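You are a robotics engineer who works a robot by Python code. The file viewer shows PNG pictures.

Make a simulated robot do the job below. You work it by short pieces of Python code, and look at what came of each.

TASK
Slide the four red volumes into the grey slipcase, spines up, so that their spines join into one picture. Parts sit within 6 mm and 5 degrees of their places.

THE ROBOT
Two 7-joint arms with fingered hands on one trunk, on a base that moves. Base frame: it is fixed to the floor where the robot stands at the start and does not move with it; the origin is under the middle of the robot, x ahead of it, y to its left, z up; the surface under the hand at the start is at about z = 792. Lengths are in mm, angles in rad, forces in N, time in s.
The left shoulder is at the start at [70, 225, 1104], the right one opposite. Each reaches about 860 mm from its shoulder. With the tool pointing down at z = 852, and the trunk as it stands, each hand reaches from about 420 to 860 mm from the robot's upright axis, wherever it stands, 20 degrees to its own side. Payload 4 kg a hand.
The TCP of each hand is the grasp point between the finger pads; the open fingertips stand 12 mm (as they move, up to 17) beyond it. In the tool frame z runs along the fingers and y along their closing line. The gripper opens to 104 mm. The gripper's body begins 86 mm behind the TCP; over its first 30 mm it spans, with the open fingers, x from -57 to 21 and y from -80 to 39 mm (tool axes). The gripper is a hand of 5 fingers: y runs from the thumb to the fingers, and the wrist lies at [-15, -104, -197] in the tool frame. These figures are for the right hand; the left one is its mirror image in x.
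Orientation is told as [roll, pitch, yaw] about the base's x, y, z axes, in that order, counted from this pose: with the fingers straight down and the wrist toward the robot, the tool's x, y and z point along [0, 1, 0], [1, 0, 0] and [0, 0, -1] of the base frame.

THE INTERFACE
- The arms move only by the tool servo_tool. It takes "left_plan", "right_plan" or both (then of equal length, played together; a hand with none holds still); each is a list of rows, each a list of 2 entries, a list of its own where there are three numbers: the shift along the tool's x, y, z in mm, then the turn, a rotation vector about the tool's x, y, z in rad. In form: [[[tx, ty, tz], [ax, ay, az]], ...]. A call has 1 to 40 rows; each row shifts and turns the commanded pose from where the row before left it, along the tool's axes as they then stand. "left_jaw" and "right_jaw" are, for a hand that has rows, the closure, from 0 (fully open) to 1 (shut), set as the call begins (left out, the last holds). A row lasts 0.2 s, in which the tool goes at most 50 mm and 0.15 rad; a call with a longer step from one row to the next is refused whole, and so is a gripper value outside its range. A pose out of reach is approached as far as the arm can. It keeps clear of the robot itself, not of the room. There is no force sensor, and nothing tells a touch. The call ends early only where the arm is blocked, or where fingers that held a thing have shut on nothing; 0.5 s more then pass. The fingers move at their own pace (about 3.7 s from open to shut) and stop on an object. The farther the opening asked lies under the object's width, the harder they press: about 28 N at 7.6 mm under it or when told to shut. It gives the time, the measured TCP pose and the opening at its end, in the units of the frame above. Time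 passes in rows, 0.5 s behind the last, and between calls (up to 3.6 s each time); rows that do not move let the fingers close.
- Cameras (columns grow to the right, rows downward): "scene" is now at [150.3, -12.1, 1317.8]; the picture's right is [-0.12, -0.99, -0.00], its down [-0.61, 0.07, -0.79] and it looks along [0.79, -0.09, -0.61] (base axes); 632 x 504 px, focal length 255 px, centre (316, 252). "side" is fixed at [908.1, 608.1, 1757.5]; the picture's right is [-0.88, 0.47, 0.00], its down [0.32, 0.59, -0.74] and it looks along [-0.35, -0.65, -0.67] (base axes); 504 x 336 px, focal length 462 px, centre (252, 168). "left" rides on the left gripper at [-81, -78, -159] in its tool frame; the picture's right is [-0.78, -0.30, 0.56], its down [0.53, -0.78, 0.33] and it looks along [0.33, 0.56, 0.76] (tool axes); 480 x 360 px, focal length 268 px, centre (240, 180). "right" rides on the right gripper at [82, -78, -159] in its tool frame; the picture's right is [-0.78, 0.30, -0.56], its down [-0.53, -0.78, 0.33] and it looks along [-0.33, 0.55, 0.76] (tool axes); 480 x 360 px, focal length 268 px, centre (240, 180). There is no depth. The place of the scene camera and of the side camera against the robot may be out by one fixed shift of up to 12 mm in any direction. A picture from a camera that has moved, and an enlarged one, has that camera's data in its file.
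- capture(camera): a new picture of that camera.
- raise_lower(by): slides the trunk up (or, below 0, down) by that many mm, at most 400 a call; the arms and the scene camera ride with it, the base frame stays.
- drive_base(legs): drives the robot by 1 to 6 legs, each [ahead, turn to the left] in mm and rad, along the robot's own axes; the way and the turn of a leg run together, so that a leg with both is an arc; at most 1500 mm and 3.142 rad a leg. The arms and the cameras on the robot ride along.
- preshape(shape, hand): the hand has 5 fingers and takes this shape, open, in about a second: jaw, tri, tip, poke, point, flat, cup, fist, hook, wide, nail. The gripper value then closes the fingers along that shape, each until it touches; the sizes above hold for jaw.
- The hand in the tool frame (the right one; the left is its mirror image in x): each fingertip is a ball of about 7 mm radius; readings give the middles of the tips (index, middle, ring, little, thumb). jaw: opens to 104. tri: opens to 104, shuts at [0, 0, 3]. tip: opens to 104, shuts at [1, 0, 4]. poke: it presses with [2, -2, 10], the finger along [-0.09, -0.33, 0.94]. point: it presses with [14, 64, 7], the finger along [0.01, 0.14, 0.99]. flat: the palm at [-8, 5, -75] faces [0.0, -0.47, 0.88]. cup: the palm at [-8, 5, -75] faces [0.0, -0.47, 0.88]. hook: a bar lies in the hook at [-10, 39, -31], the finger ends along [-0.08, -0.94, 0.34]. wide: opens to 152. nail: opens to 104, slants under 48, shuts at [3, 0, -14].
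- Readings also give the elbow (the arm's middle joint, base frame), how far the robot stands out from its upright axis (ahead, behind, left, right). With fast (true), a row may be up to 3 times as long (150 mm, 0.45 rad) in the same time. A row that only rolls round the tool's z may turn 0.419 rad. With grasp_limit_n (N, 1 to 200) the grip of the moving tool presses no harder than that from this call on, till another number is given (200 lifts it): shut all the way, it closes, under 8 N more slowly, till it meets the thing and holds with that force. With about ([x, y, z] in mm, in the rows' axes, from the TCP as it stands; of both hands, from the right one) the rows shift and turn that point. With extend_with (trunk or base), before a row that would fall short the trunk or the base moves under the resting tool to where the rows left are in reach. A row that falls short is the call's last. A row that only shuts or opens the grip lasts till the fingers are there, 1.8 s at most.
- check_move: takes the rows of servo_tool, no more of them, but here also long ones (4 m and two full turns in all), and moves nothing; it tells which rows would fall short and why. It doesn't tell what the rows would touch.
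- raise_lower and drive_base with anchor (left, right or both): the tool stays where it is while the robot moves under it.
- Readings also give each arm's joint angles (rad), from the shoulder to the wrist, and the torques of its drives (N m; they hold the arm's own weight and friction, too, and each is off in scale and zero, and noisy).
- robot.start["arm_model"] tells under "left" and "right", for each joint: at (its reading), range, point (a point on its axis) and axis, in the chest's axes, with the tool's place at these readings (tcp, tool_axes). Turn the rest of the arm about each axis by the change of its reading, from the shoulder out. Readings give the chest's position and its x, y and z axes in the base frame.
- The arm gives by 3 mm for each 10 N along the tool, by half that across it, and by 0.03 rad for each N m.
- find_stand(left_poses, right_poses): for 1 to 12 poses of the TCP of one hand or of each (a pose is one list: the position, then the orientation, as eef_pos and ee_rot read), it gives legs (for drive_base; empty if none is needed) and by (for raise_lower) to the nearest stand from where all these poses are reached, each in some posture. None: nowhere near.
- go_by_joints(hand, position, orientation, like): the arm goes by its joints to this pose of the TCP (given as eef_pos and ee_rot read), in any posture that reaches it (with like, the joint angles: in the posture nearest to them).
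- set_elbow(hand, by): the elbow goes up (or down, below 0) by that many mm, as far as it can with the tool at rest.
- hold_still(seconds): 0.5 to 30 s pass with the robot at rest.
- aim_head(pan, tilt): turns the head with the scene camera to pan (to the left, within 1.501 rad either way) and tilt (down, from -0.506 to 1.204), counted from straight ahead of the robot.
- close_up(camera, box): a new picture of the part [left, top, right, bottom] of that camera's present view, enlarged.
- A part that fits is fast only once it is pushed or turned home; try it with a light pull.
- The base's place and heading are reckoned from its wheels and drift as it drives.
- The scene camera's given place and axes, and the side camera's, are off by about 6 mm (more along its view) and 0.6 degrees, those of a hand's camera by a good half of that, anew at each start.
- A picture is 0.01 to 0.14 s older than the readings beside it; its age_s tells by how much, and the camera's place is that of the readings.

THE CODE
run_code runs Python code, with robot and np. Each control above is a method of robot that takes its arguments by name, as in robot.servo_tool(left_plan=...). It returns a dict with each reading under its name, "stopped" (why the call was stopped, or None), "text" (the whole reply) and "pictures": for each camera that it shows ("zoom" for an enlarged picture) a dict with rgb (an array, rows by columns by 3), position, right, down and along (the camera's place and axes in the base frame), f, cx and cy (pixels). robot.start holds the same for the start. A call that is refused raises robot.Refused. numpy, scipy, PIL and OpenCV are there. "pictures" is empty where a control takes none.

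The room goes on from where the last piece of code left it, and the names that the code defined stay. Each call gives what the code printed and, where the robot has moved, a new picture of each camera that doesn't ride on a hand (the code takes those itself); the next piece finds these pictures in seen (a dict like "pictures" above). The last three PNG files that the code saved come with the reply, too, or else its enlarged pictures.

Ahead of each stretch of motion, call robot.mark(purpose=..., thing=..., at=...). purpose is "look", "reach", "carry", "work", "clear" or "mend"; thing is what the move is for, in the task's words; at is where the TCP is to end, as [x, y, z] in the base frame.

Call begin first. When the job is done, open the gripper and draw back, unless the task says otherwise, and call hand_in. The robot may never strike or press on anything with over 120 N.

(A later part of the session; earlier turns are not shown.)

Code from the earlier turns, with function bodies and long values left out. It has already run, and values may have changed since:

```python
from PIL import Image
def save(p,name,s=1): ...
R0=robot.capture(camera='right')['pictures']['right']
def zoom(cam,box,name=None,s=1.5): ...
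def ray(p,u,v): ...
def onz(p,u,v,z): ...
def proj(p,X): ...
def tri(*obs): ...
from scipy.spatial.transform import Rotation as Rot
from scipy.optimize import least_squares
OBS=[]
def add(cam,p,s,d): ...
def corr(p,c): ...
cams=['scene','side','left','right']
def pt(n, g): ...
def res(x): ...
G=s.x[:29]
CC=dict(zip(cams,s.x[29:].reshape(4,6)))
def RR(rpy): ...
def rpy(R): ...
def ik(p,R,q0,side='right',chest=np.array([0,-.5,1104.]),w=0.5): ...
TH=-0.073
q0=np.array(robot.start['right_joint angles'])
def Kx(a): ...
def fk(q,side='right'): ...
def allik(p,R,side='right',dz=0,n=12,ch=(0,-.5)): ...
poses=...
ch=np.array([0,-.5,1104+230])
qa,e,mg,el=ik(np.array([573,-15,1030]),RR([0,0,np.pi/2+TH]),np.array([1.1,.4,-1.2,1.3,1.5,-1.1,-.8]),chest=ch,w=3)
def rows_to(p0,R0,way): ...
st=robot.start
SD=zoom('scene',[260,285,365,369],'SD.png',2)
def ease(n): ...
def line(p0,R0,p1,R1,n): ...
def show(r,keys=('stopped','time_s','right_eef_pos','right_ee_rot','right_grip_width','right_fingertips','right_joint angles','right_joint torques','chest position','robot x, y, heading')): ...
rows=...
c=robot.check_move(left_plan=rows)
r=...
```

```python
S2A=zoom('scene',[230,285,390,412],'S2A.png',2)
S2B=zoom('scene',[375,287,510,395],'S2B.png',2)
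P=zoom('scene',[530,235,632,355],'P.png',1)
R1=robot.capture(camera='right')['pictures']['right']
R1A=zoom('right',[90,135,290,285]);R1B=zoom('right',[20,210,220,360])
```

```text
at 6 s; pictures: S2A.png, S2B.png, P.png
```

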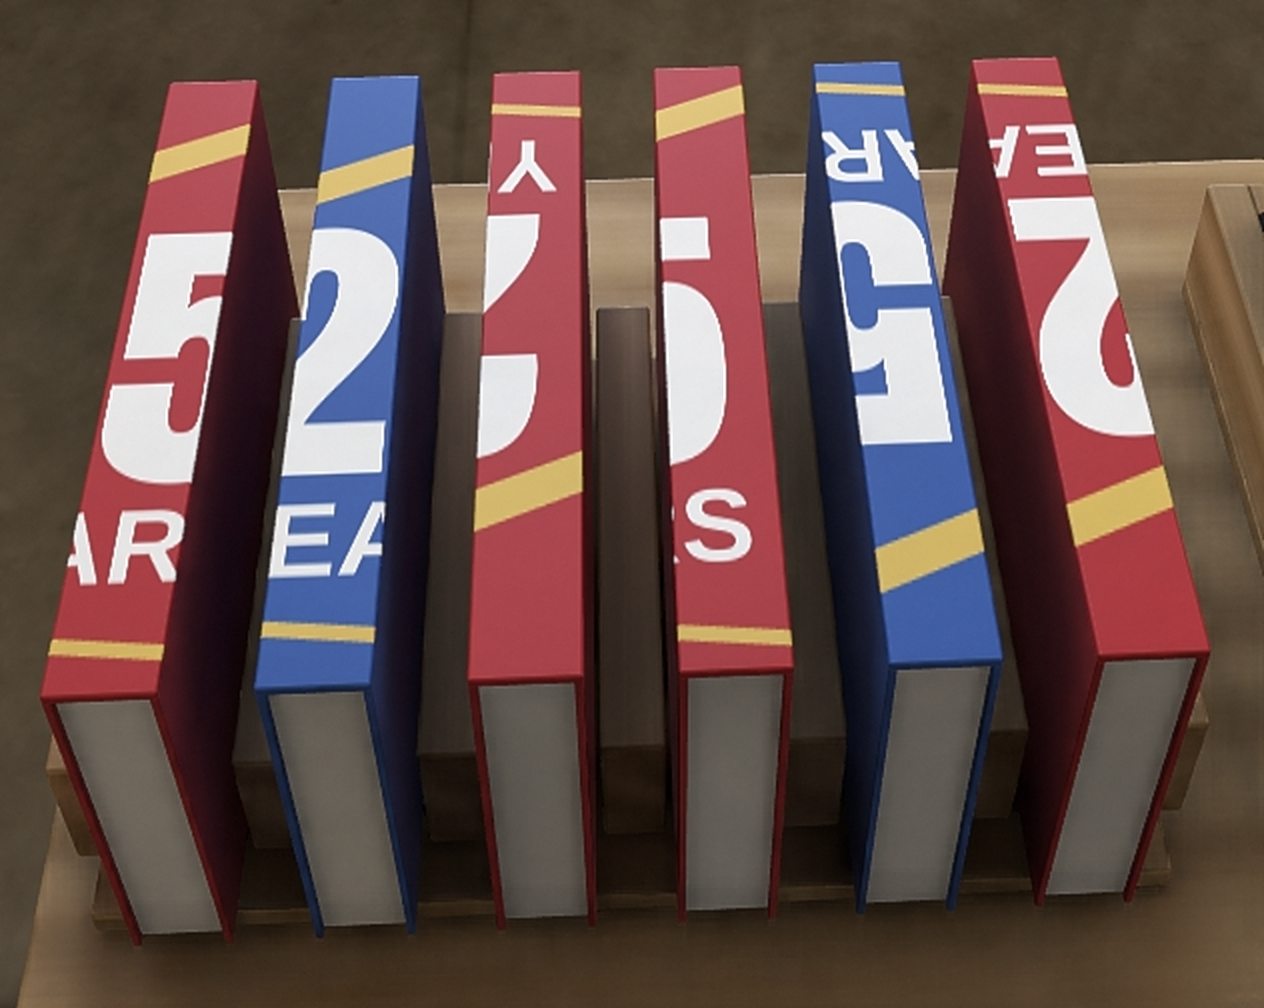

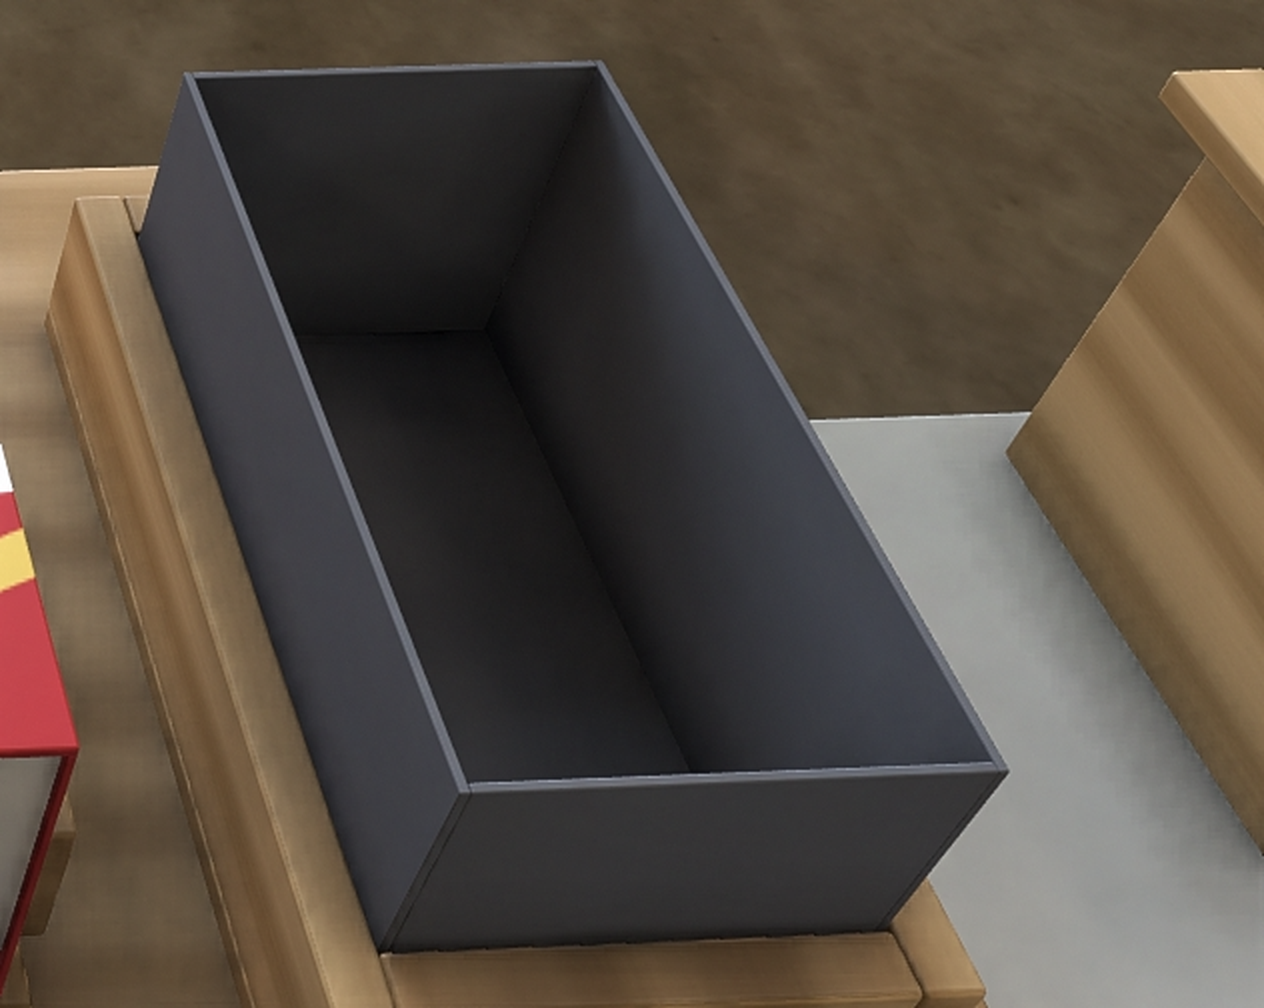

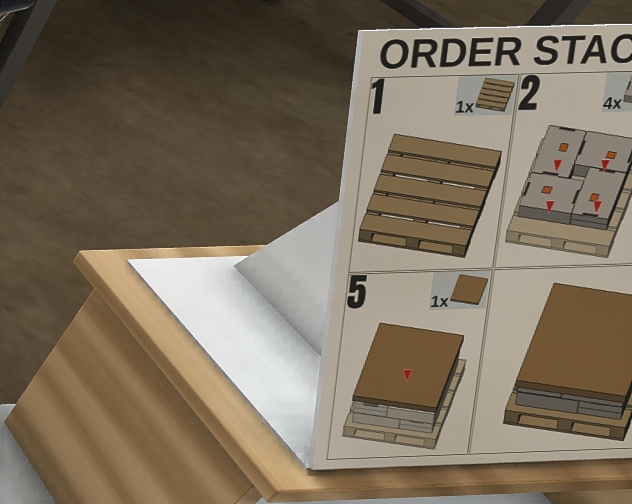

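```python
save(R1,'R1.png',2);save(R1A,'R1A.png',2.5);save(R1B,'R1B.png',2.5)
```

```text
at 6 s; pictures: R1.png, R1A.png, R1B.png
```

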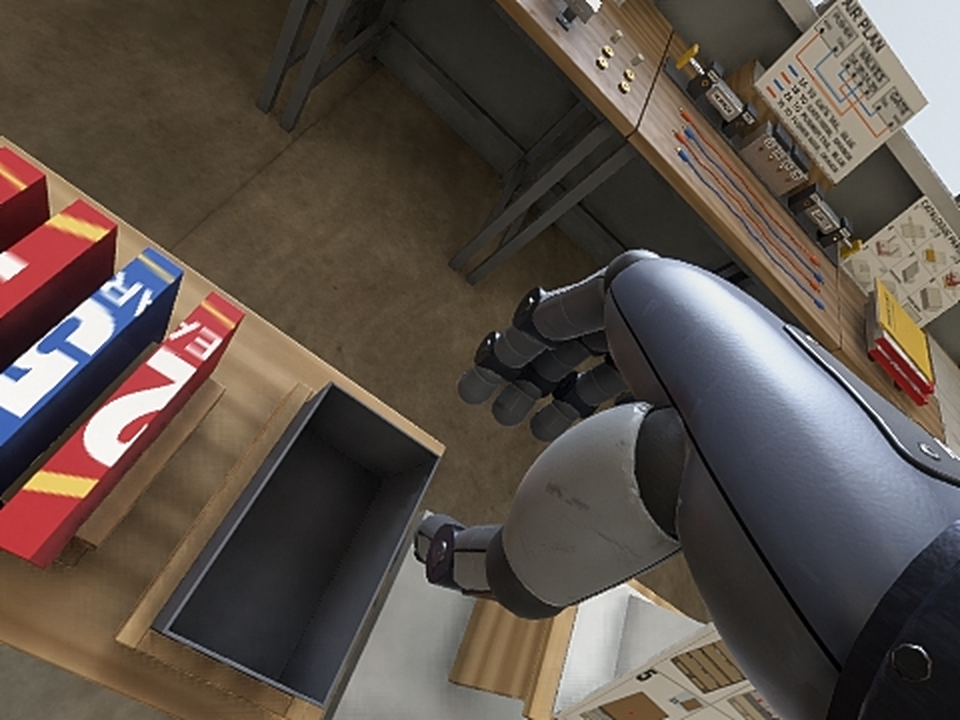

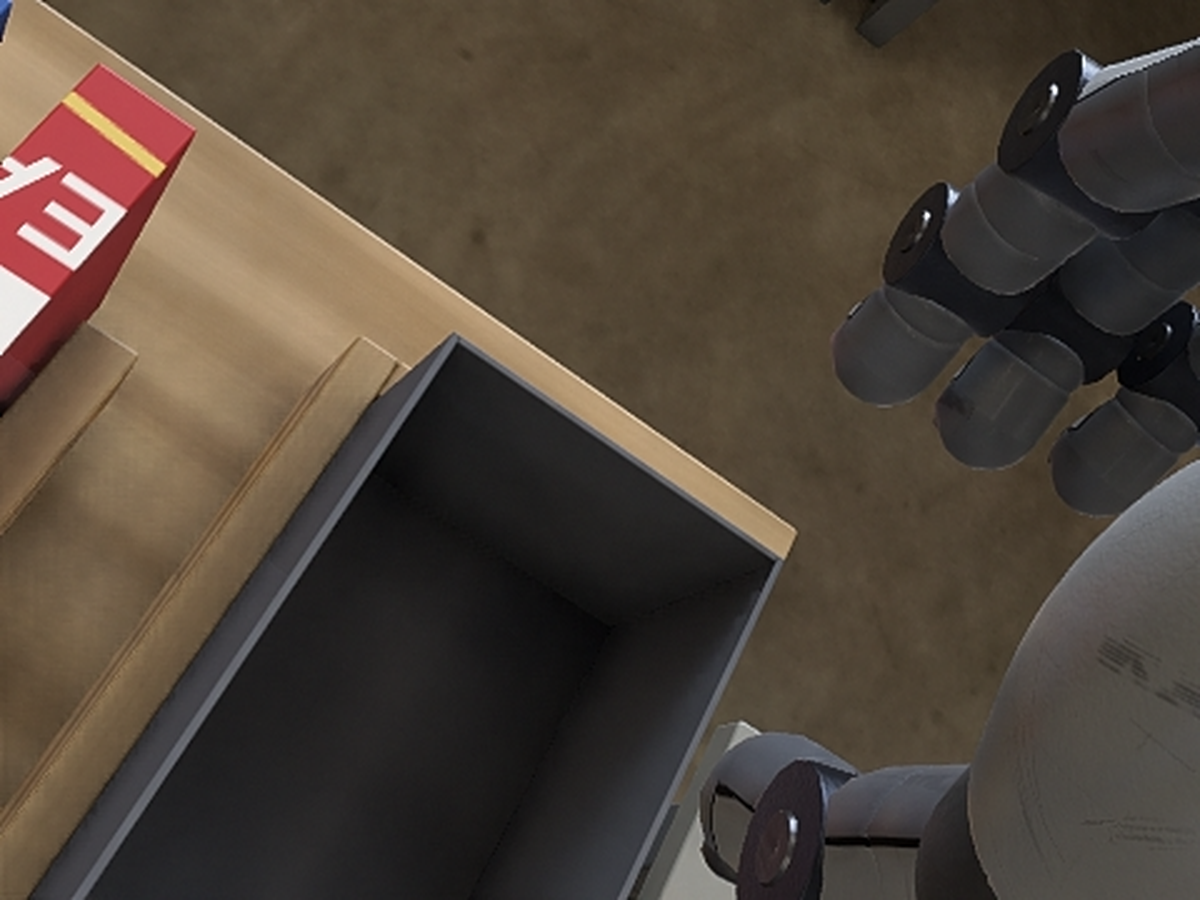

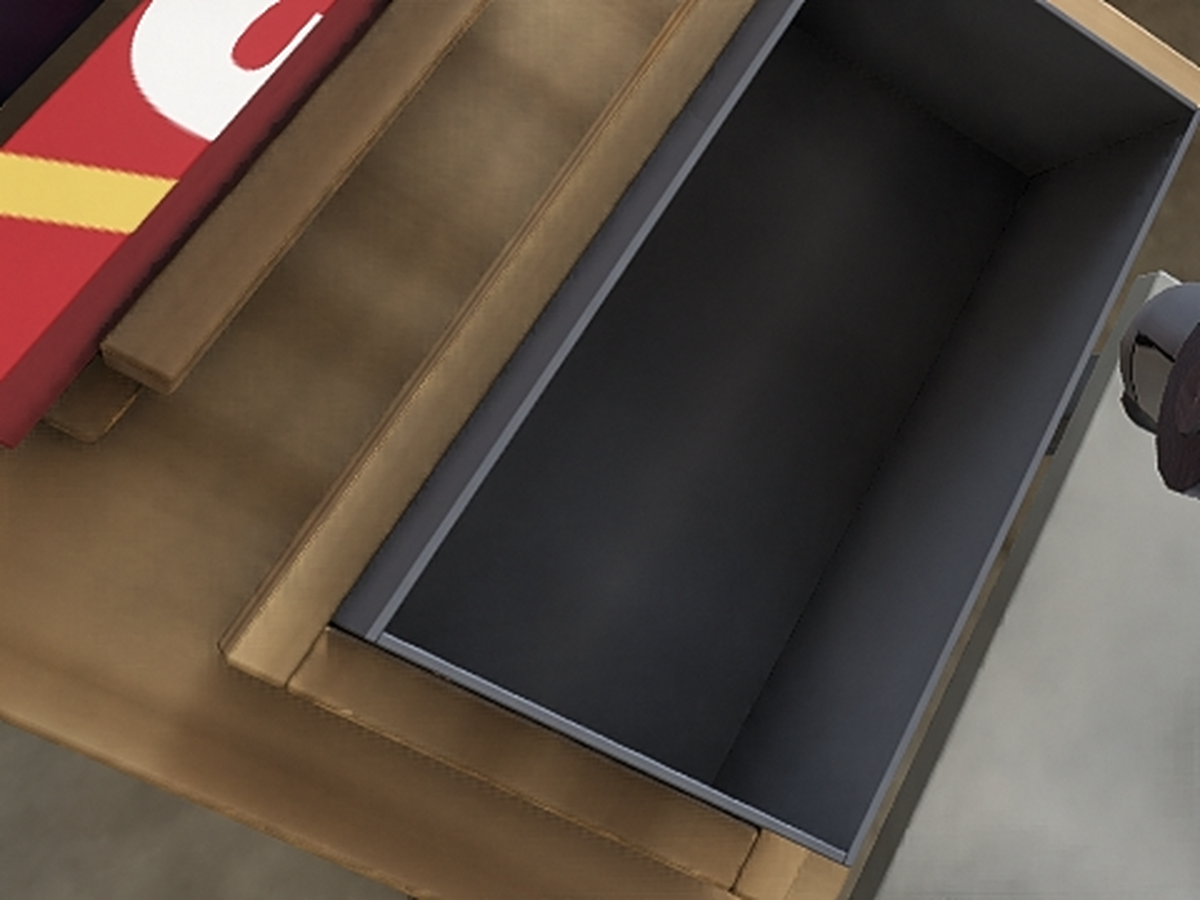

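```python
add('scene',S2A,2,dict(b1FL=(170,83),b1FR=(257,80),b2FL=(332,78),b2FR=(419,76),b3FL=(493,73),b3FR=(580,71),b4FL=(654,69),b4FR=(740,66),b5FL=(813,64),b5FR=(899,62),b6FL=(972,60),b6FR=(1058,57),
 b1NL=(41,696),b1NR=(157,693),b2NL=(255,688),b2NR=(371,685),b3NL=(468,680),b3NR=(583,676),b4NL=(679,671),b4NR=(794,667),b5NL=(888,663),b5NR=(1002,659),b6NL=(1097,655),b6NR=(1211,651),b1NLb=(136,946),b6NRb=(1132,903)))
add('scene',S2B,2,dict(cFL=(184,72),cFR=(602,61),cNL=(459,794),cNR=(1008,771),iFRb=(486,330)))
add('right',R1A,2.5,dict(b6FL=(100,64),b6FR=(197,130),cFL=(454,332),cFR=(784,559),iFRb=(611,627)))
add('right',R1B,2.5,dict(cNL=(366,637),cNR=(852,867),iFRb=(1031,177)))
KN=[]  # known points: cam,p,X,u,v,sigma_mm
def tipw(r,i): return np.array(r['right_eef_pos'])+RR(r['right_ee_rot'])@np.array(r['right_fingertips'][i])
for i,(u,v) in enumerate([(882,357),(984,420),(1098,468)]):
    KN.append(('right',R1A,tipw(r,i),u/2.5,v/2.5,1.0)); print(proj(R1A,tipw(r,i))*2.5,proj(corr(R1A,CC['right']),tipw(r,i))*2.5)
def vkey(cam,p): return (cam,)+tuple(np.round(p['position'],1))
def BA():
    global G,CC,VC
    views=sorted(set(vkey(o[0],o[1]) for o in OBS if o[0]!='side'))
    groups={}
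    for o in OBS: groups.setdefault(id(o[1]),[]).append(o)
    def res(x):
        g=x[:29];C=x[29:53].reshape(4,6);V=x[53:].reshape(-1,6);r=[]
        for gs in groups.values():
            cam,p=gs[0][:2];c=C[cams.index(cam)]
            if cam!='side': c=c+V[views.index(vkey(cam,p))]
            q=corr(p,c)
            r+=list(((proj(q,[pt(o[2],g) for o in gs])-[o[3:5] for o in gs])/0.6).ravel())
        for cam,p,X,u,v,sg in KN:
            q=corr(p,C[cams.index(cam)]);w=(X-q['position'])@q['along']
            r+=list((proj(q,X)-[u,v])*w/p['f']/sg)
        for i,c in enumerate(cams):
            sp,sr=(7,0.008) if i<2 else (2.5,0.005)
            r+=list(C[i,:3]/sp)+list(C[i,3:]/sr)
        r+=list((V[:,:3]/0.6).ravel())+list((V[:,3:]/0.0015).ravel())
        return np.array(r)
    s=least_squares(res,np.r_[G,np.ravel([CC[c] for c in cams]),np.zeros(6*len(views))],x_scale='jac')
    G=s.x[:29];CC=dict(zip(cams,s.x[29:53].reshape(4,6)));VC=dict(zip(views,s.x[53:].reshape(-1,6)))
    sd=np.sqrt(np.diag(np.linalg.inv(s.jac.T@s.jac)))
    print('rms',np.sqrt(np.mean(s.fun**2)),np.abs(s.fun).max())
    print(G[:4],sd[:4]);print(G[4:22].reshape(6,3),sd[4:7]);print(G[22:],sd[22:29])
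    for k,v in {**CC,**VC}.items(): print(k,v[:3],v[3:]*1000)
    print(np.degrees(G[6:22:3]),np.degrees(G[24]))
BA()
```

```text
[890.756 353.694] [897.445 366.991]
[992.939 414.7  ] [999.735 427.361]
[1104.497  464.25 ] [1111.606  476.691]
rms 0.629907232337055 2.0217528003709617
[240.005  33.68  962.76  792.261] [0.677 0.11  1.754 2.117]
[[ 582.813  107.891   -0.071]
 [ 578.419   45.919   -0.072]
 [ 573.906  -16.005   -0.072]
 [ 569.355  -77.971   -0.073]
 [ 564.909 -139.859   -0.073]
 [ 560.324 -201.801   -0.074]] [1.531 1.311 0.003]
[ 546.196 -391.744   -0.073  248.705  144.352  940.799  797.605] [1.235 1.163 0.003 0.716 0.451 1.815 2.158]
scene [4.632 4.323 6.615] [-3.182 -0.105 -2.787]
side [ -1.202  -7.601 -13.588] [-6.472 -0.955  5.996]
left [ 1.915  0.428 -2.525] [-1.276  3.812 -3.644]
right [ 0.635 -1.036  1.219] [-2.374  1.933  3.311]
('left', np.float64(450.9), np.float64(-26.8), np.float64(1252.2)) [ 0.11   0.025 -0.145] [-0.115  0.343 -0.328]
('right', np.float64(431.9), np.float64(-252.5), np.float64(1217.2)) [ 0.011 -0.22   0.178] [ 0.158  0.599 -0.878]
('right', np.float64(432.6), np.float64(-253.1), np.float64(1447.4)) [-0.136  0.11  -0.098] [-0.307 -0.64   1.194]
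('scene', np.float64(149.9), np.float64(-12.0), np.float64(1549.2)) [0.191 0.201 0.034] [ 0.075 -0.09   0.151]
('scene', np.float64(150.3), np.float64(-12.1), np.float64(1317.8)) [-0.157 -0.169  0.014] [-0.187  0.086 -0.249]
[-4.067 -4.122 -4.138 -4.172 -4.2   -4.237] -4.207192436892146
at 6 s; pictures: none, as the robot has not moved
```

```python
robot.mark(purpose='reach',thing='red volume with the Y (first of the picture)',at=[574,-16,953])
r=robot.go_by_joints(hand='right',position=[574,-16,1030],orientation=[0,0,np.pi/2+TH],like=[float(v) for v in qa])
show(r);print(r['right_elbow'])
S3=zoom('scene',[235,240,385,360],'S3.png',2)
R2=robot.capture(camera='right')['pictures']['right'];save(R2,'R2.png',2.5)
```

```text
stopped None
time_s 9.7
right_eef_pos [574.6, -15.4, 1030.4]
right_ee_rot [0.001, 0.003, 1.5]
right_grip_width 42.7
right_fingertips [[5.7, 28.3, 3.9], [-11.8, 29.7, 4.6], [-27.5, 29.6, -0.6], [-41.7, 31.2, -12.0], [-0.2, -28.7, 3.5]]
right_joint angles [1.127, 0.387, -1.162, 1.306, 1.539, -1.18, -0.752]
right_joint torques [22.48, 0.66, 5.78, 3.58, 0.26, 0.45, 0.0]
chest position [0.8, 0.5, 1332.6]
robot x, y, heading [0.1, -0.9, -0.003]
[355.1, -332.6, 1205.3]
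at 10 s; pictures: scene, side, S3.png, R2.png
```

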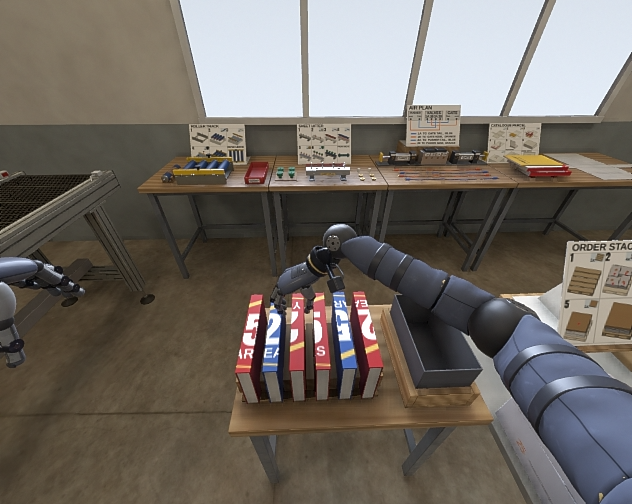

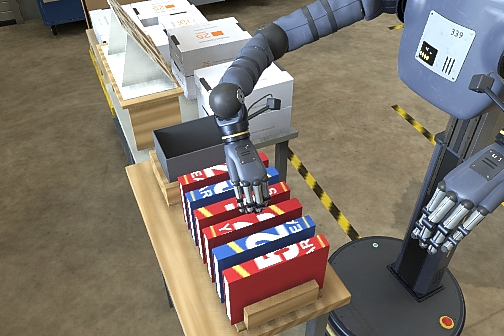

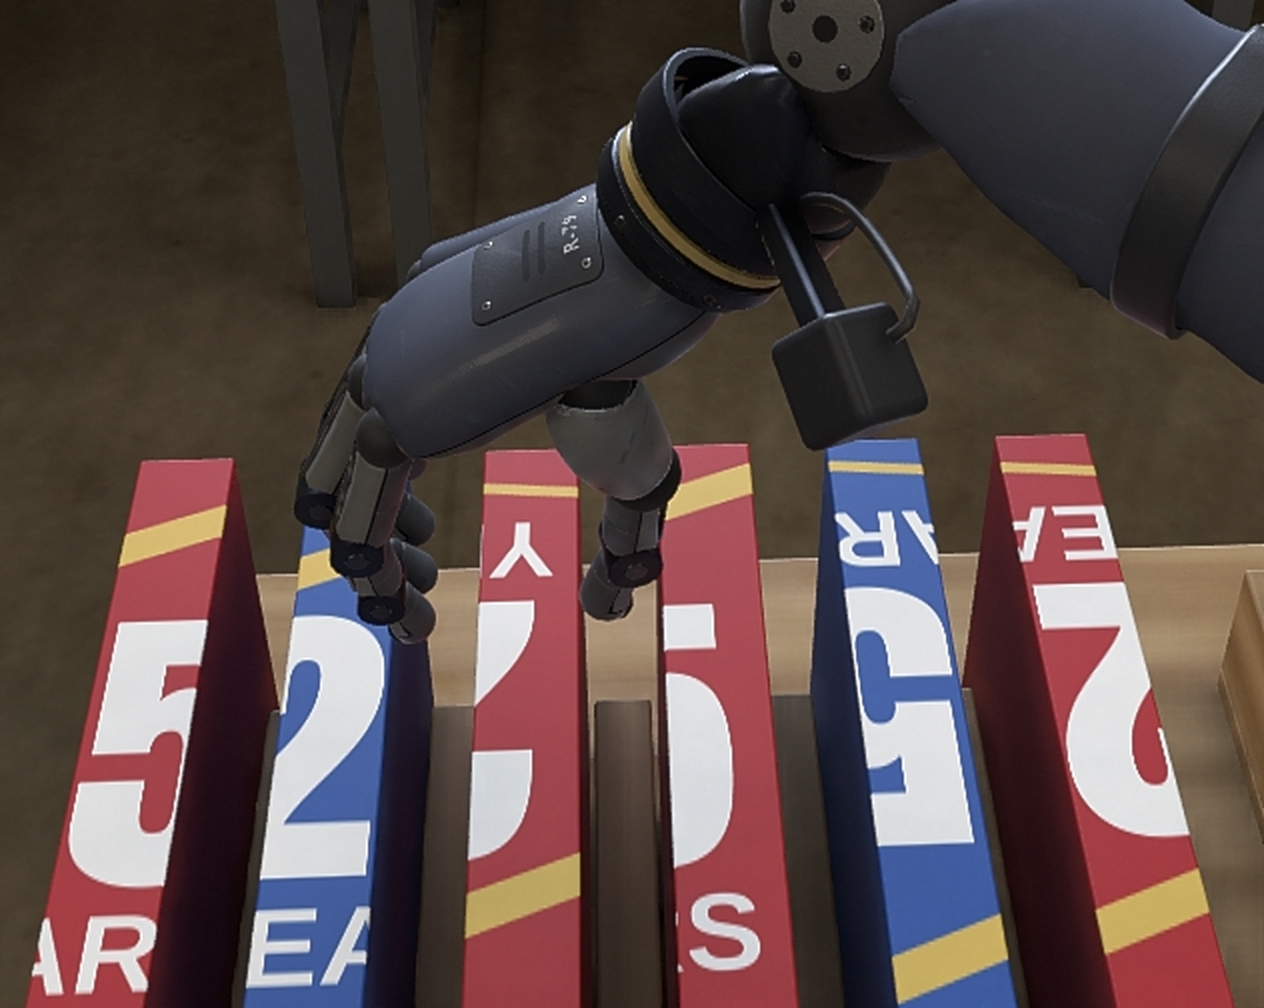

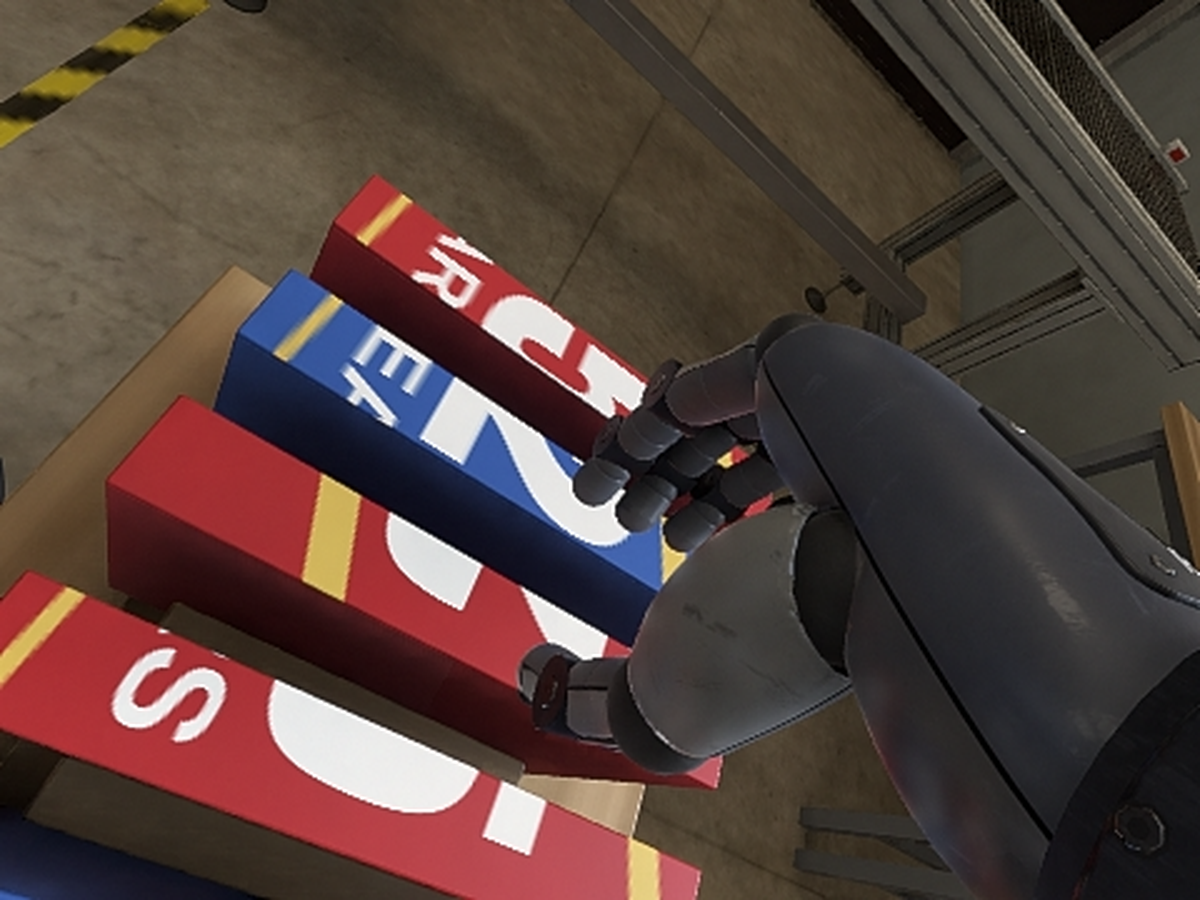

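```python
from PIL import ImageDraw
def ov(p,cam,name,s,pts=(),segs=(),balls=(),gam=1):
    q=corr(p,CC[cam]);a=p['rgb']
    if gam!=1: a=(255*(a/255.)**gam).astype(np.uint8)
    im=Image.fromarray(a).resize((int(a.shape[1]*s),int(a.shape[0]*s)),Image.LANCZOS);d=ImageDraw.Draw(im)
    for X in pts:
        u,v=proj(q,X)*s;d.ellipse([u-2,v-2,u+2,v+2],fill=(0,255,0))
    for A,B in segs:
        d.line([tuple(proj(q,A)*s),tuple(proj(q,B)*s)],fill=(0,255,0))
    for X,rad in balls:
        u,v=proj(q,X)*s;k=rad*s*q['f']/((X-q['position'])@q['along']);d.ellipse([u-k,v-k,u+k,v+k],outline=(0,255,255))
    im.save(name)
S3b=zoom('scene',[242,255,347,339])
R2a=zoom('right',[0,60,250,247]);R2b=zoom('right',[170,130,390,295])
balls=[(tipw(r,i),7) for i in range(5)]
ov(S3b,'scene','a.png',2,balls=balls,gam=0.6)
ov(R2a,'right','b.png',2.5,pts=[pt(n,G) for n in ('b1NL','b1NR','b2NL','b2NR','b3NL','b3NR','b4NL')])
ov(R2b,'right','c.png',2.5,balls=balls,gam=0.6)
```

```text
at 10 s; pictures: a.png, b.png, c.png
```

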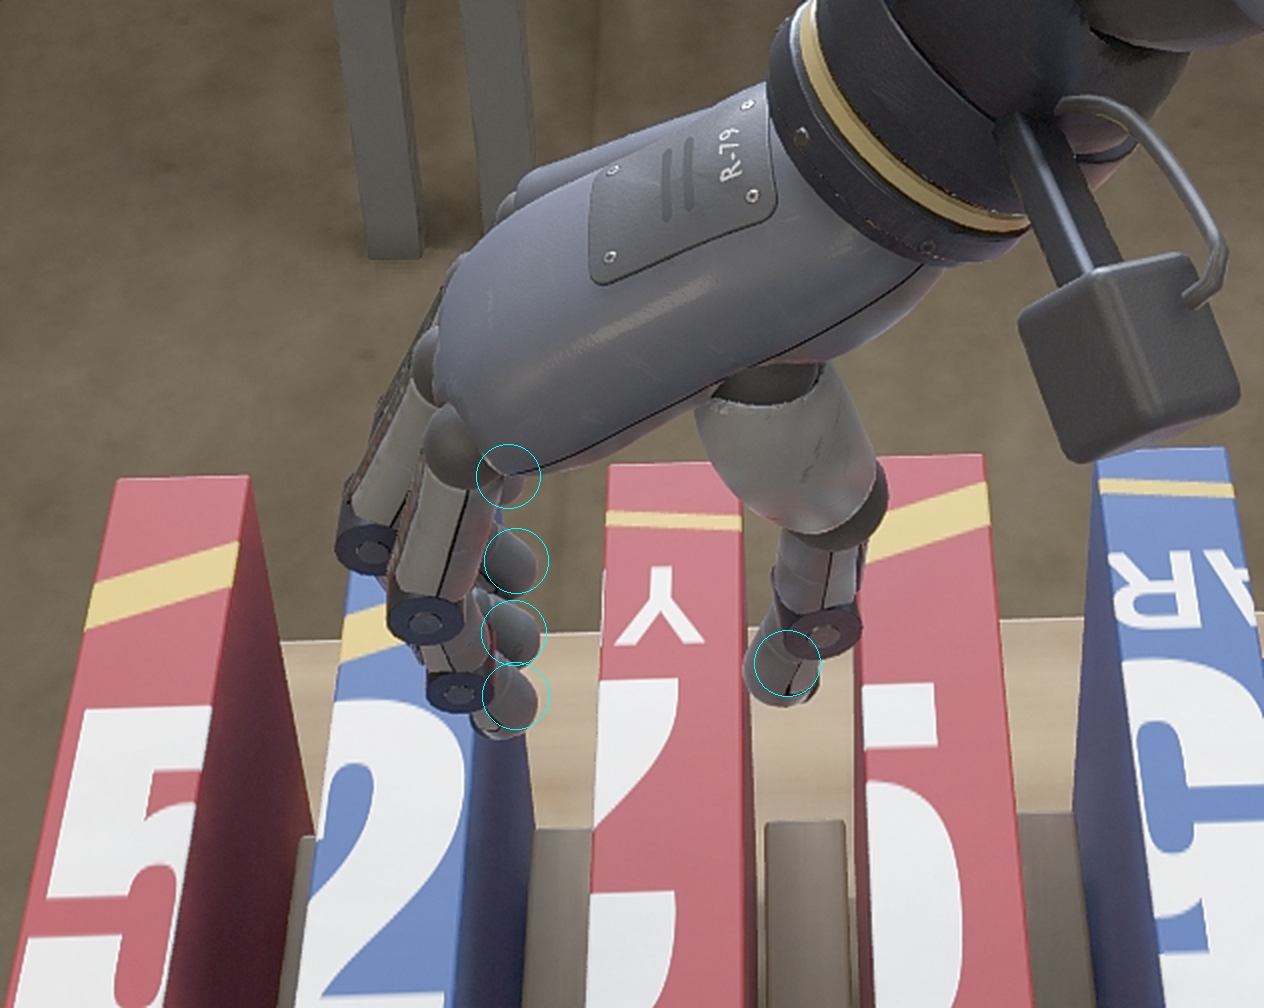

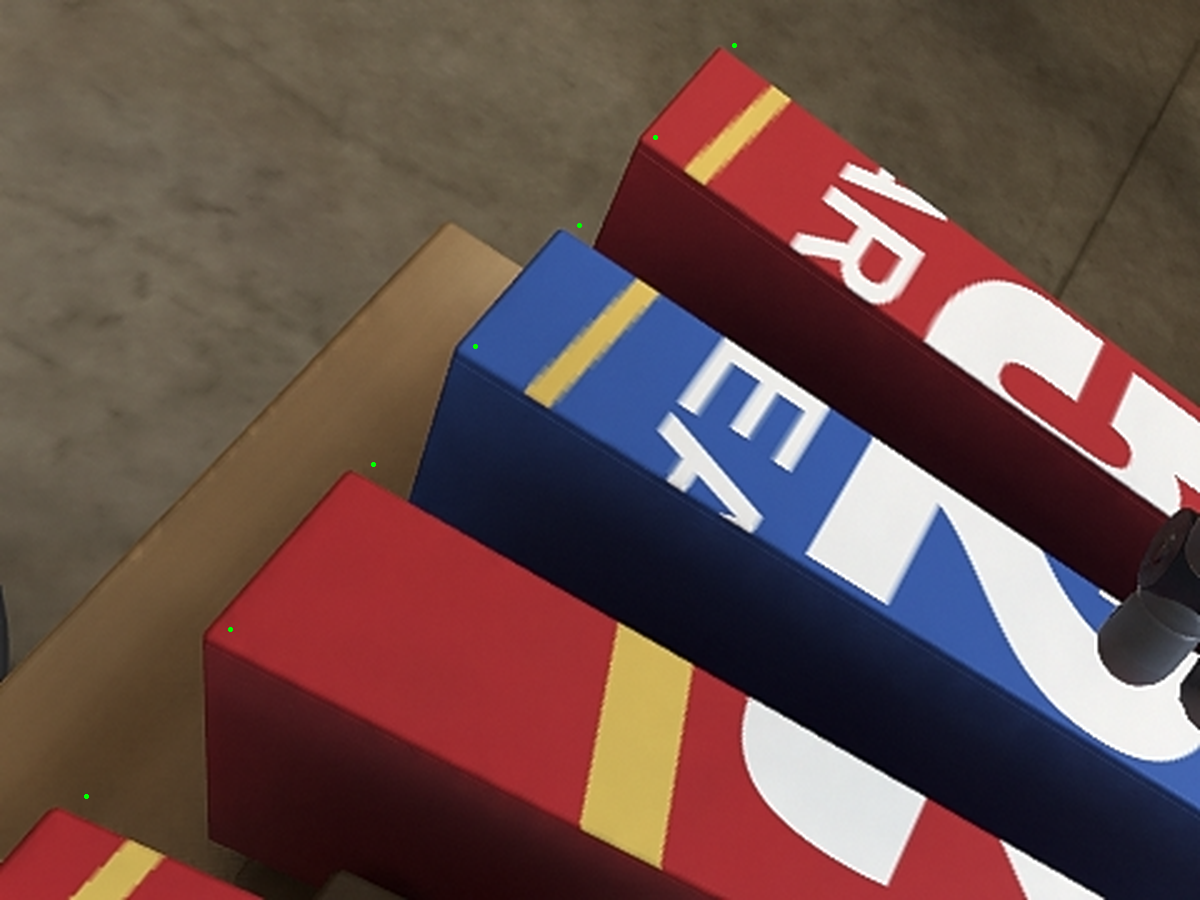

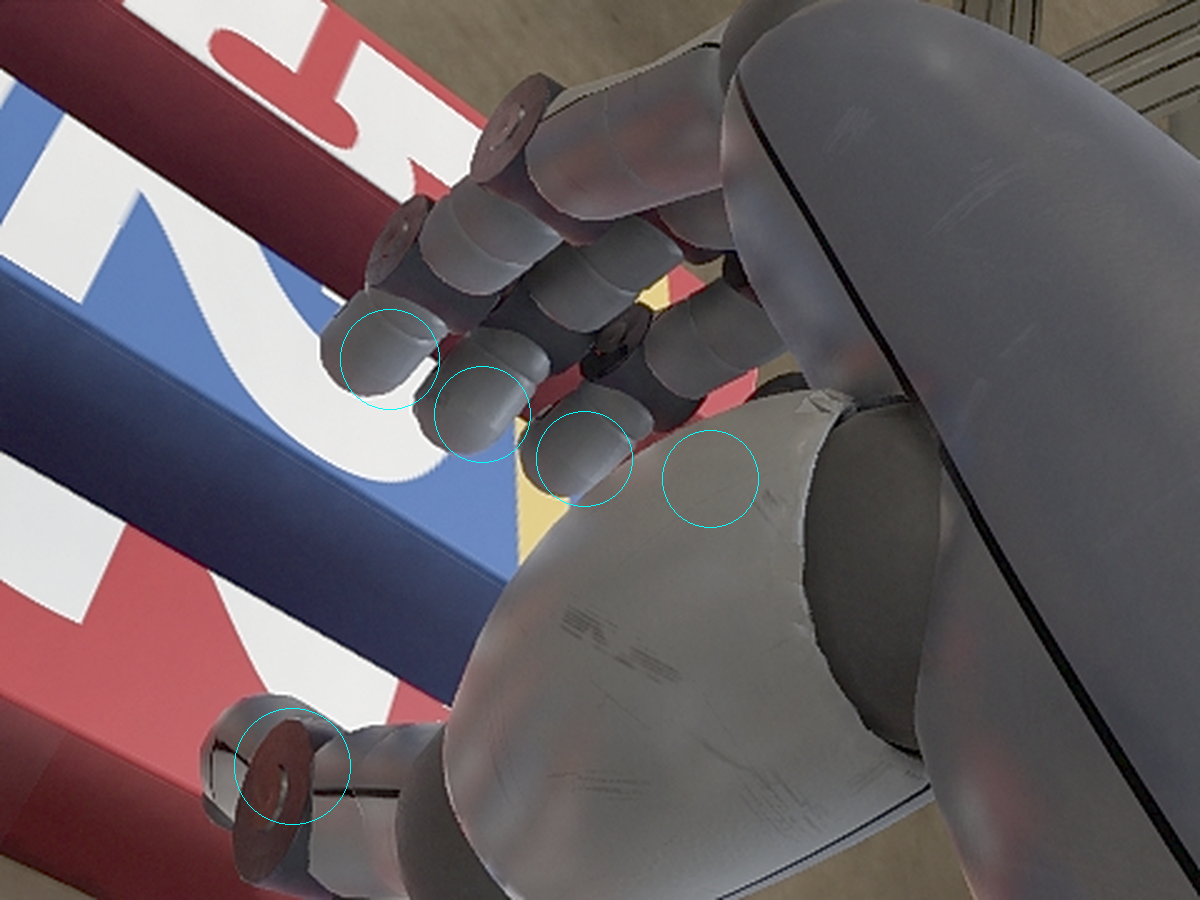

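```python
def camtool(p,r):
    R=RR(r['right_ee_rot']);A=np.stack([p['right'],p['down'],p['along']],1)
    return R.T@(p['position']-np.array(r['right_eef_pos'])),R.T@A
r_up={'right_eef_pos':[510.8,-332.4,1289.2],'right_ee_rot':[0.003,0,0.003]}
for p,rr in ((R0,st),(R1,r_up),(R2,r)):
    t,A=camtool(p,rr);print(t,Rot.from_matrix(A).as_rotvec()*1000)
add('right',R2a,2.5,dict(b1NL=(721,47),b1NR=(641,139),b2NL=(562,229),b2NR=(455,350),b3NL=(350,470),b3NR=(204,637),b4NL=(54,807),b3NRb=(209,838)))
KN=[]
for i,(u,v) in zip((0,1,2,4),[(368,349),(461,407),(566,452),(262,757)]): KN.append(('right',R2b,tipw(r,i),u/2.5,v/2.5,1.5))
for i,(u,v) in zip((0,1,2,4),[(504,706),(508,635),(505,563),(780,671)]): KN.append(('scene',S3b,tipw(r,i),u/2,v/2,1.5))
add('scene',S3b,2,dict(b1FL=(117,479),b1FR=(249,475),b3FL=(609,465),b4FR=(983,454),b5FR=(1226,447)))
BA()
sc=corr(S3b,CC['scene']);rc=corr(R2b,CC['right'])
Rt=RR(r['right_ee_rot']);pt0=np.array(r['right_eef_pos'])
for nm,a,b in [('idxDIP',(459,693),(399,237)),('idxPIP',(421,622),(511,126)),('thIP',(823,635),(272,795)),('idxtip',(504,706),(368,349)),('thtip',(780,671),(262,757))]:
    X,e=tri((sc,a[0]/2,a[1]/2),(rc,b[0]/2.5,b[1]/2.5));print(nm,Rt.T@(X-pt0),e)
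```

```text
[  82.108  -78.955 -156.954] [-676.929  669.689 2508.788]
[  80.008  -77.962 -157.961] [-675.538  670.291 2505.959]
[  82.651  -78.402 -156.883] [-671.847  671.111 2506.826]
rms 0.6156793935559679 2.0724082014073515
[240.16   33.676 963.208 792.585] [0.588 0.097 1.297 1.632]
[[ 583.425  105.619   -0.072]
 [ 578.957   43.592   -0.072]
 [ 574.402  -18.372   -0.073]
 [ 569.82   -80.362   -0.073]
 [ 565.338 -142.31    -0.074]
 [ 560.725 -204.293   -0.074]] [0.952 0.741 0.002]
[ 546.52  -394.403   -0.074  248.891  144.482  941.211  797.891] [0.939 0.87  0.002 0.628 0.402 1.365 1.673]
scene [6.674 3.35  6.458] [-2.975  0.191 -2.53 ]
side [ -2.928  -9.21  -13.232] [-6.437 -0.752  6.424]
left [ 3.113 -1.216 -3.476] [-0.939  4.094 -3.29 ]
right [ 3.103 -0.32   1.681] [-2.972  2.233  2.802]
('left', np.float64(450.9), np.float64(-26.8), np.float64(1252.2)) [ 0.179 -0.07  -0.2  ] [-0.085  0.368 -0.296]
('right', np.float64(431.9), np.float64(-252.5), np.float64(1217.2)) [-0.052 -0.219  0.205] [ 0.091  0.389 -0.354]
('right', np.float64(432.6), np.float64(-253.1), np.float64(1447.4)) [-0.193  0.04  -0.136] [-0.209 -0.773  1.624]
('right', np.float64(486.8), np.float64(-87.3), np.float64(1187.6)) [ 0.026 -0.119  0.067] [ 0.207  0.097 -0.932]
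('scene', np.float64(149.9), np.float64(-12.0), np.float64(1549.2)) [0.212 0.211 0.026] [-0.13   0.083  0.187]
('scene', np.float64(150.3), np.float64(-12.1), np.float64(1317.8)) [-0.108 -0.066  0.097] [-0.463  0.227 -0.188]
('scene', np.float64(150.4), np.float64(-11.4), np.float64(1547.1)) [ 0.067 -0.096 -0.081] [ 0.406  0.196 -0.18 ]
[-4.105 -4.152 -4.178 -4.191 -4.232 -4.266] -4.232018638222886
idxDIP [ 15.067  36.196 -11.259] [0.3, 0.3]
idxPIP [ 17.047  41.412 -35.724] [0.2, 0.2]
thIP [  9.422 -38.3   -18.391] [0.2, 0.2]
idxtip [ 6.504 28.677  4.147] [0.1, 0.1]
thtip [  1.996 -29.267   1.704] [0.0, 0.0]
at 10 s; pictures: none, as the robot has not moved
```

```python
TH=-0.0735
U=np.array([np.cos(TH),np.sin(TH),0]);V=np.array([-np.sin(TH),np.cos(TH),0]);Z=np.array([0,0,1.])
RP=RR([0,0,np.pi/2+TH]);RM=RR([0,0,-np.pi/2+TH])
CMD=[np.array([574,-16,1030.]),RR([0,0,np.pi/2-0.073])]
LOG=[]
def go(way,opening=None,**kw):
    global r,CMD
    rows=rows_to(CMD[0],CMD[1],way)
    if opening is not None: kw['right_jaw']=float(1-opening/104)
    r=robot.servo_tool(right_plan=rows,**kw)
    CMD=[np.array(way[-1][0],float),way[-1][1]]
    ep=np.array(r['right_eef_pos'])-CMD[0];er=Rot.from_matrix(RR(r['right_ee_rot'])@CMD[1].T).as_rotvec()
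    LOG.append((CMD,r))
    show(r);print('err',ep,er*1000)
    t=r['text']
    if not t.startswith('time_s'): print(t[:t.find('time_s')])
    return r
def bc(i): return np.array([G[1+3*i],G[2+3*i],G[2]])
tgt=bc(3)-3*U-8*Z
print(tgt)
robot.mark(purpose='reach',thing='red volume with the Y (first of the picture)',at=[float(v) for v in tgt])
go(line(*CMD,tgt,RP,7),opening=39.8)
S4=zoom('scene',[242,275,347,359]);R3=zoom('right',[150,120,370,285])
balls=[(tipw(r,i),7) for i in range(5)]
ov(S4,'scene','a.png',2,balls=balls,gam=0.7);ov(R3,'right','b.png',2.5,gam=.7,segs=[(pt('b3NL',G),pt('b3FL',G)),(pt('b3NR',G),pt('b3FR',G)),(pt('b2NR',G),pt('b2FR',G))])
```

```text
[571.41  -18.152 955.208]
stopped None
time_s 11.5
right_eef_pos [572.3, -19.6, 953.8]
right_ee_rot [0.002, 0.0, 1.496]
right_grip_width 39.8
right_fingertips [[6.2, 26.8, 3.5], [-11.1, 25.9, 4.8], [-26.2, 27.6, 0.2], [-42.9, 28.8, -12.5], [-0.3, -28.5, 3.2]]
right_joint angles [1.012, 0.358, -1.175, 1.208, 1.504, -1.086, -0.871]
right_joint torques [22.61, -0.78, 4.93, 4.55, 0.32, 0.28, 0.0]
chest position [1.1, 0.2, 1332.6]
robot x, y, heading [0.1, -0.9, -0.003]
err [ 0.89  -1.448 -1.408] [ 0.148  1.995 -1.296]
at 11 s; pictures: scene, side, a.png, b.png
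```

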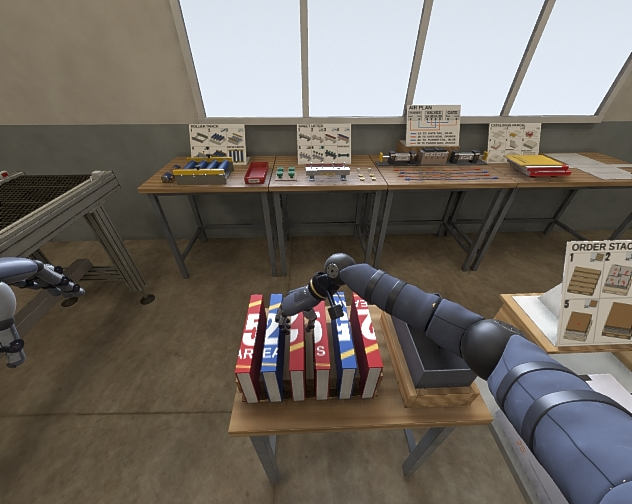

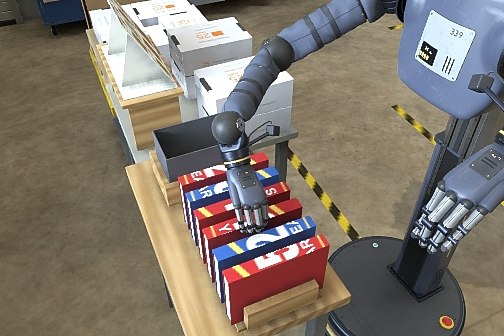

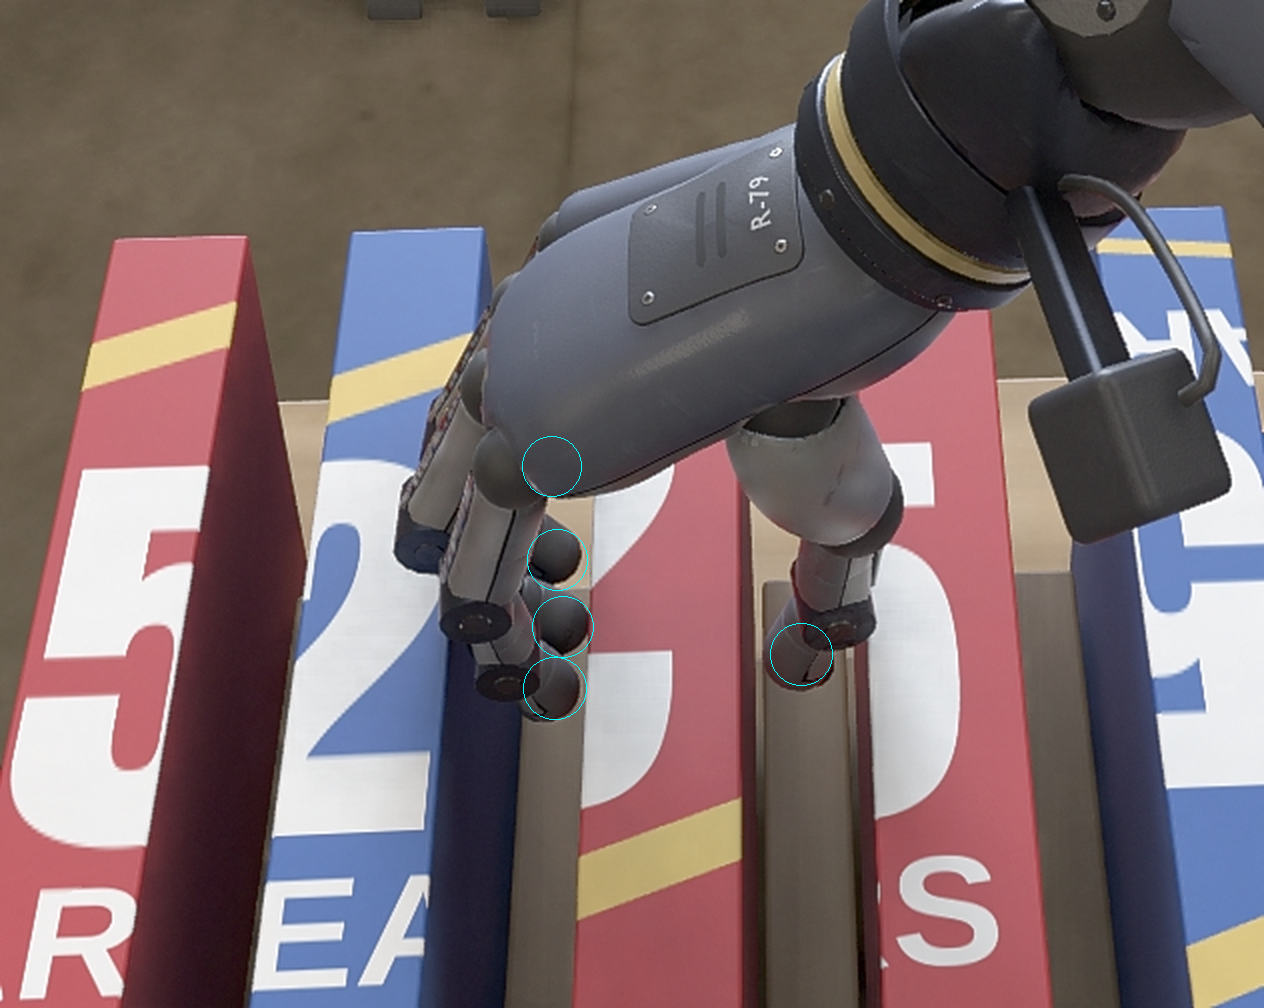

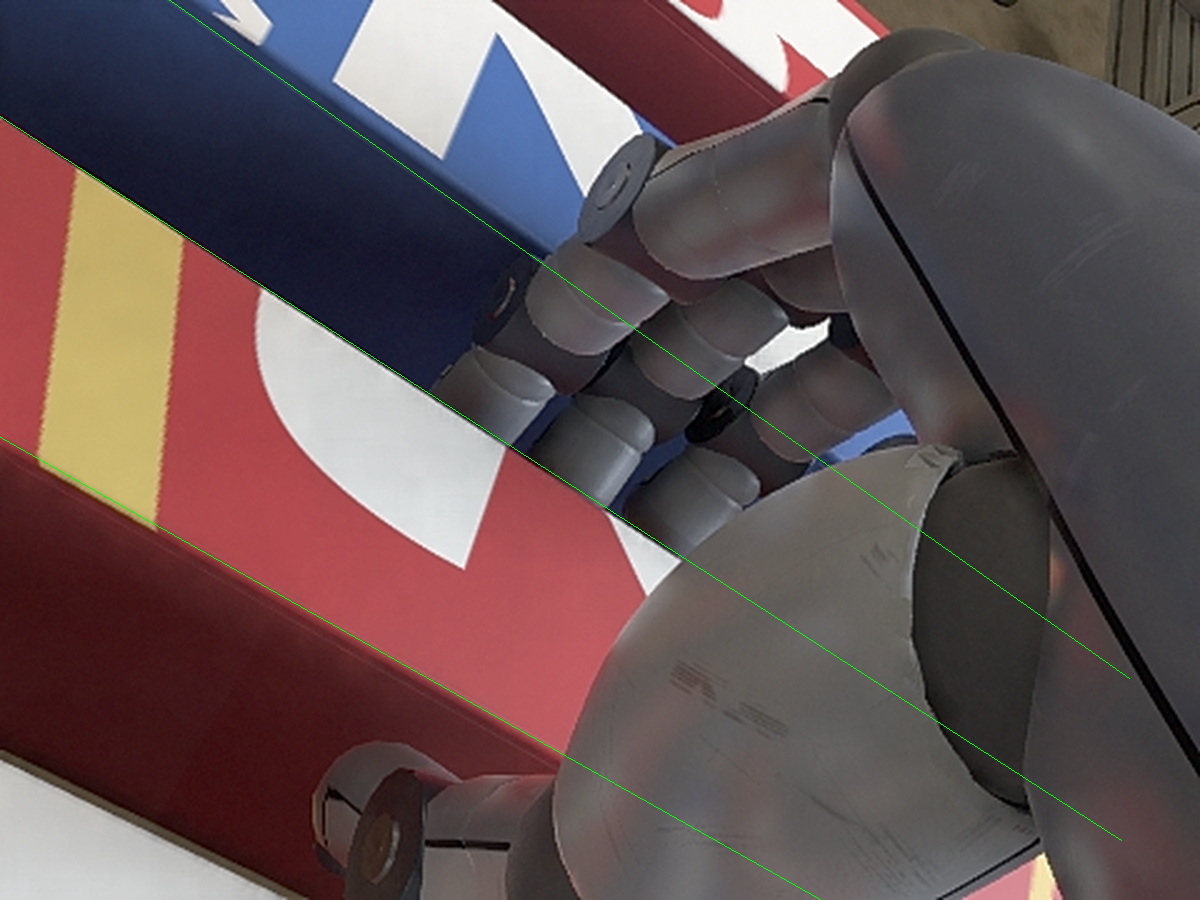

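```python
go([(CMD[0]+0.8*V,RP)]*3,opening=25.5)
def bookseg(c,Rb,L=240.2,T=33.8,H=170.5):
    # c: middle of spine top; Rb columns: length, thickness, up
    P={(i,j,k):c+Rb@np.array([i*L/2,j*T/2,-k*H]) for i in(-1,1) for j in(-1,1) for k in(0,1)}
    return [(P[a],P[b]) for a in P for b in P if a<b and sum(x!=y for x,y in zip(a,b))==1]
RB0=np.stack([U,V,Z],1)
S5=zoom('scene',[225,285,380,409]);R4=robot.capture(camera='right')['pictures']['right']
ov(S5,'scene','a.png',2,segs=bookseg(bc(3),RB0),gam=0.8);ov(R4,'right','b.png',2.5,gam=.7,segs=bookseg(bc(3),RB0))
```

```text
stopped None
time_s 13.0
right_eef_pos [571.8, -18.1, 954.5]
right_ee_rot [0.003, 0.002, 1.501]
right_grip_width 27.1
right_fingertips [[6.9, 20.4, 3.8], [-10.5, 20.3, 4.2], [-28.5, 20.9, 0.7], [-42.6, 17.7, -11.9], [0.2, -22.7, 4.0]]
right_joint angles [1.014, 0.354, -1.175, 1.204, 1.504, -1.087, -0.874]
right_joint torques [22.39, -0.3, 5.2, 3.29, 0.27, 0.31, 0.08]
chest position [0.6, 0.3, 1332.7]
robot x, y, heading [0.1, -0.9, -0.003]
err [ 0.331 -0.746 -0.708] [-1.78   3.135  3.701]
at 13 s; pictures: scene, side, a.png, b.png
```

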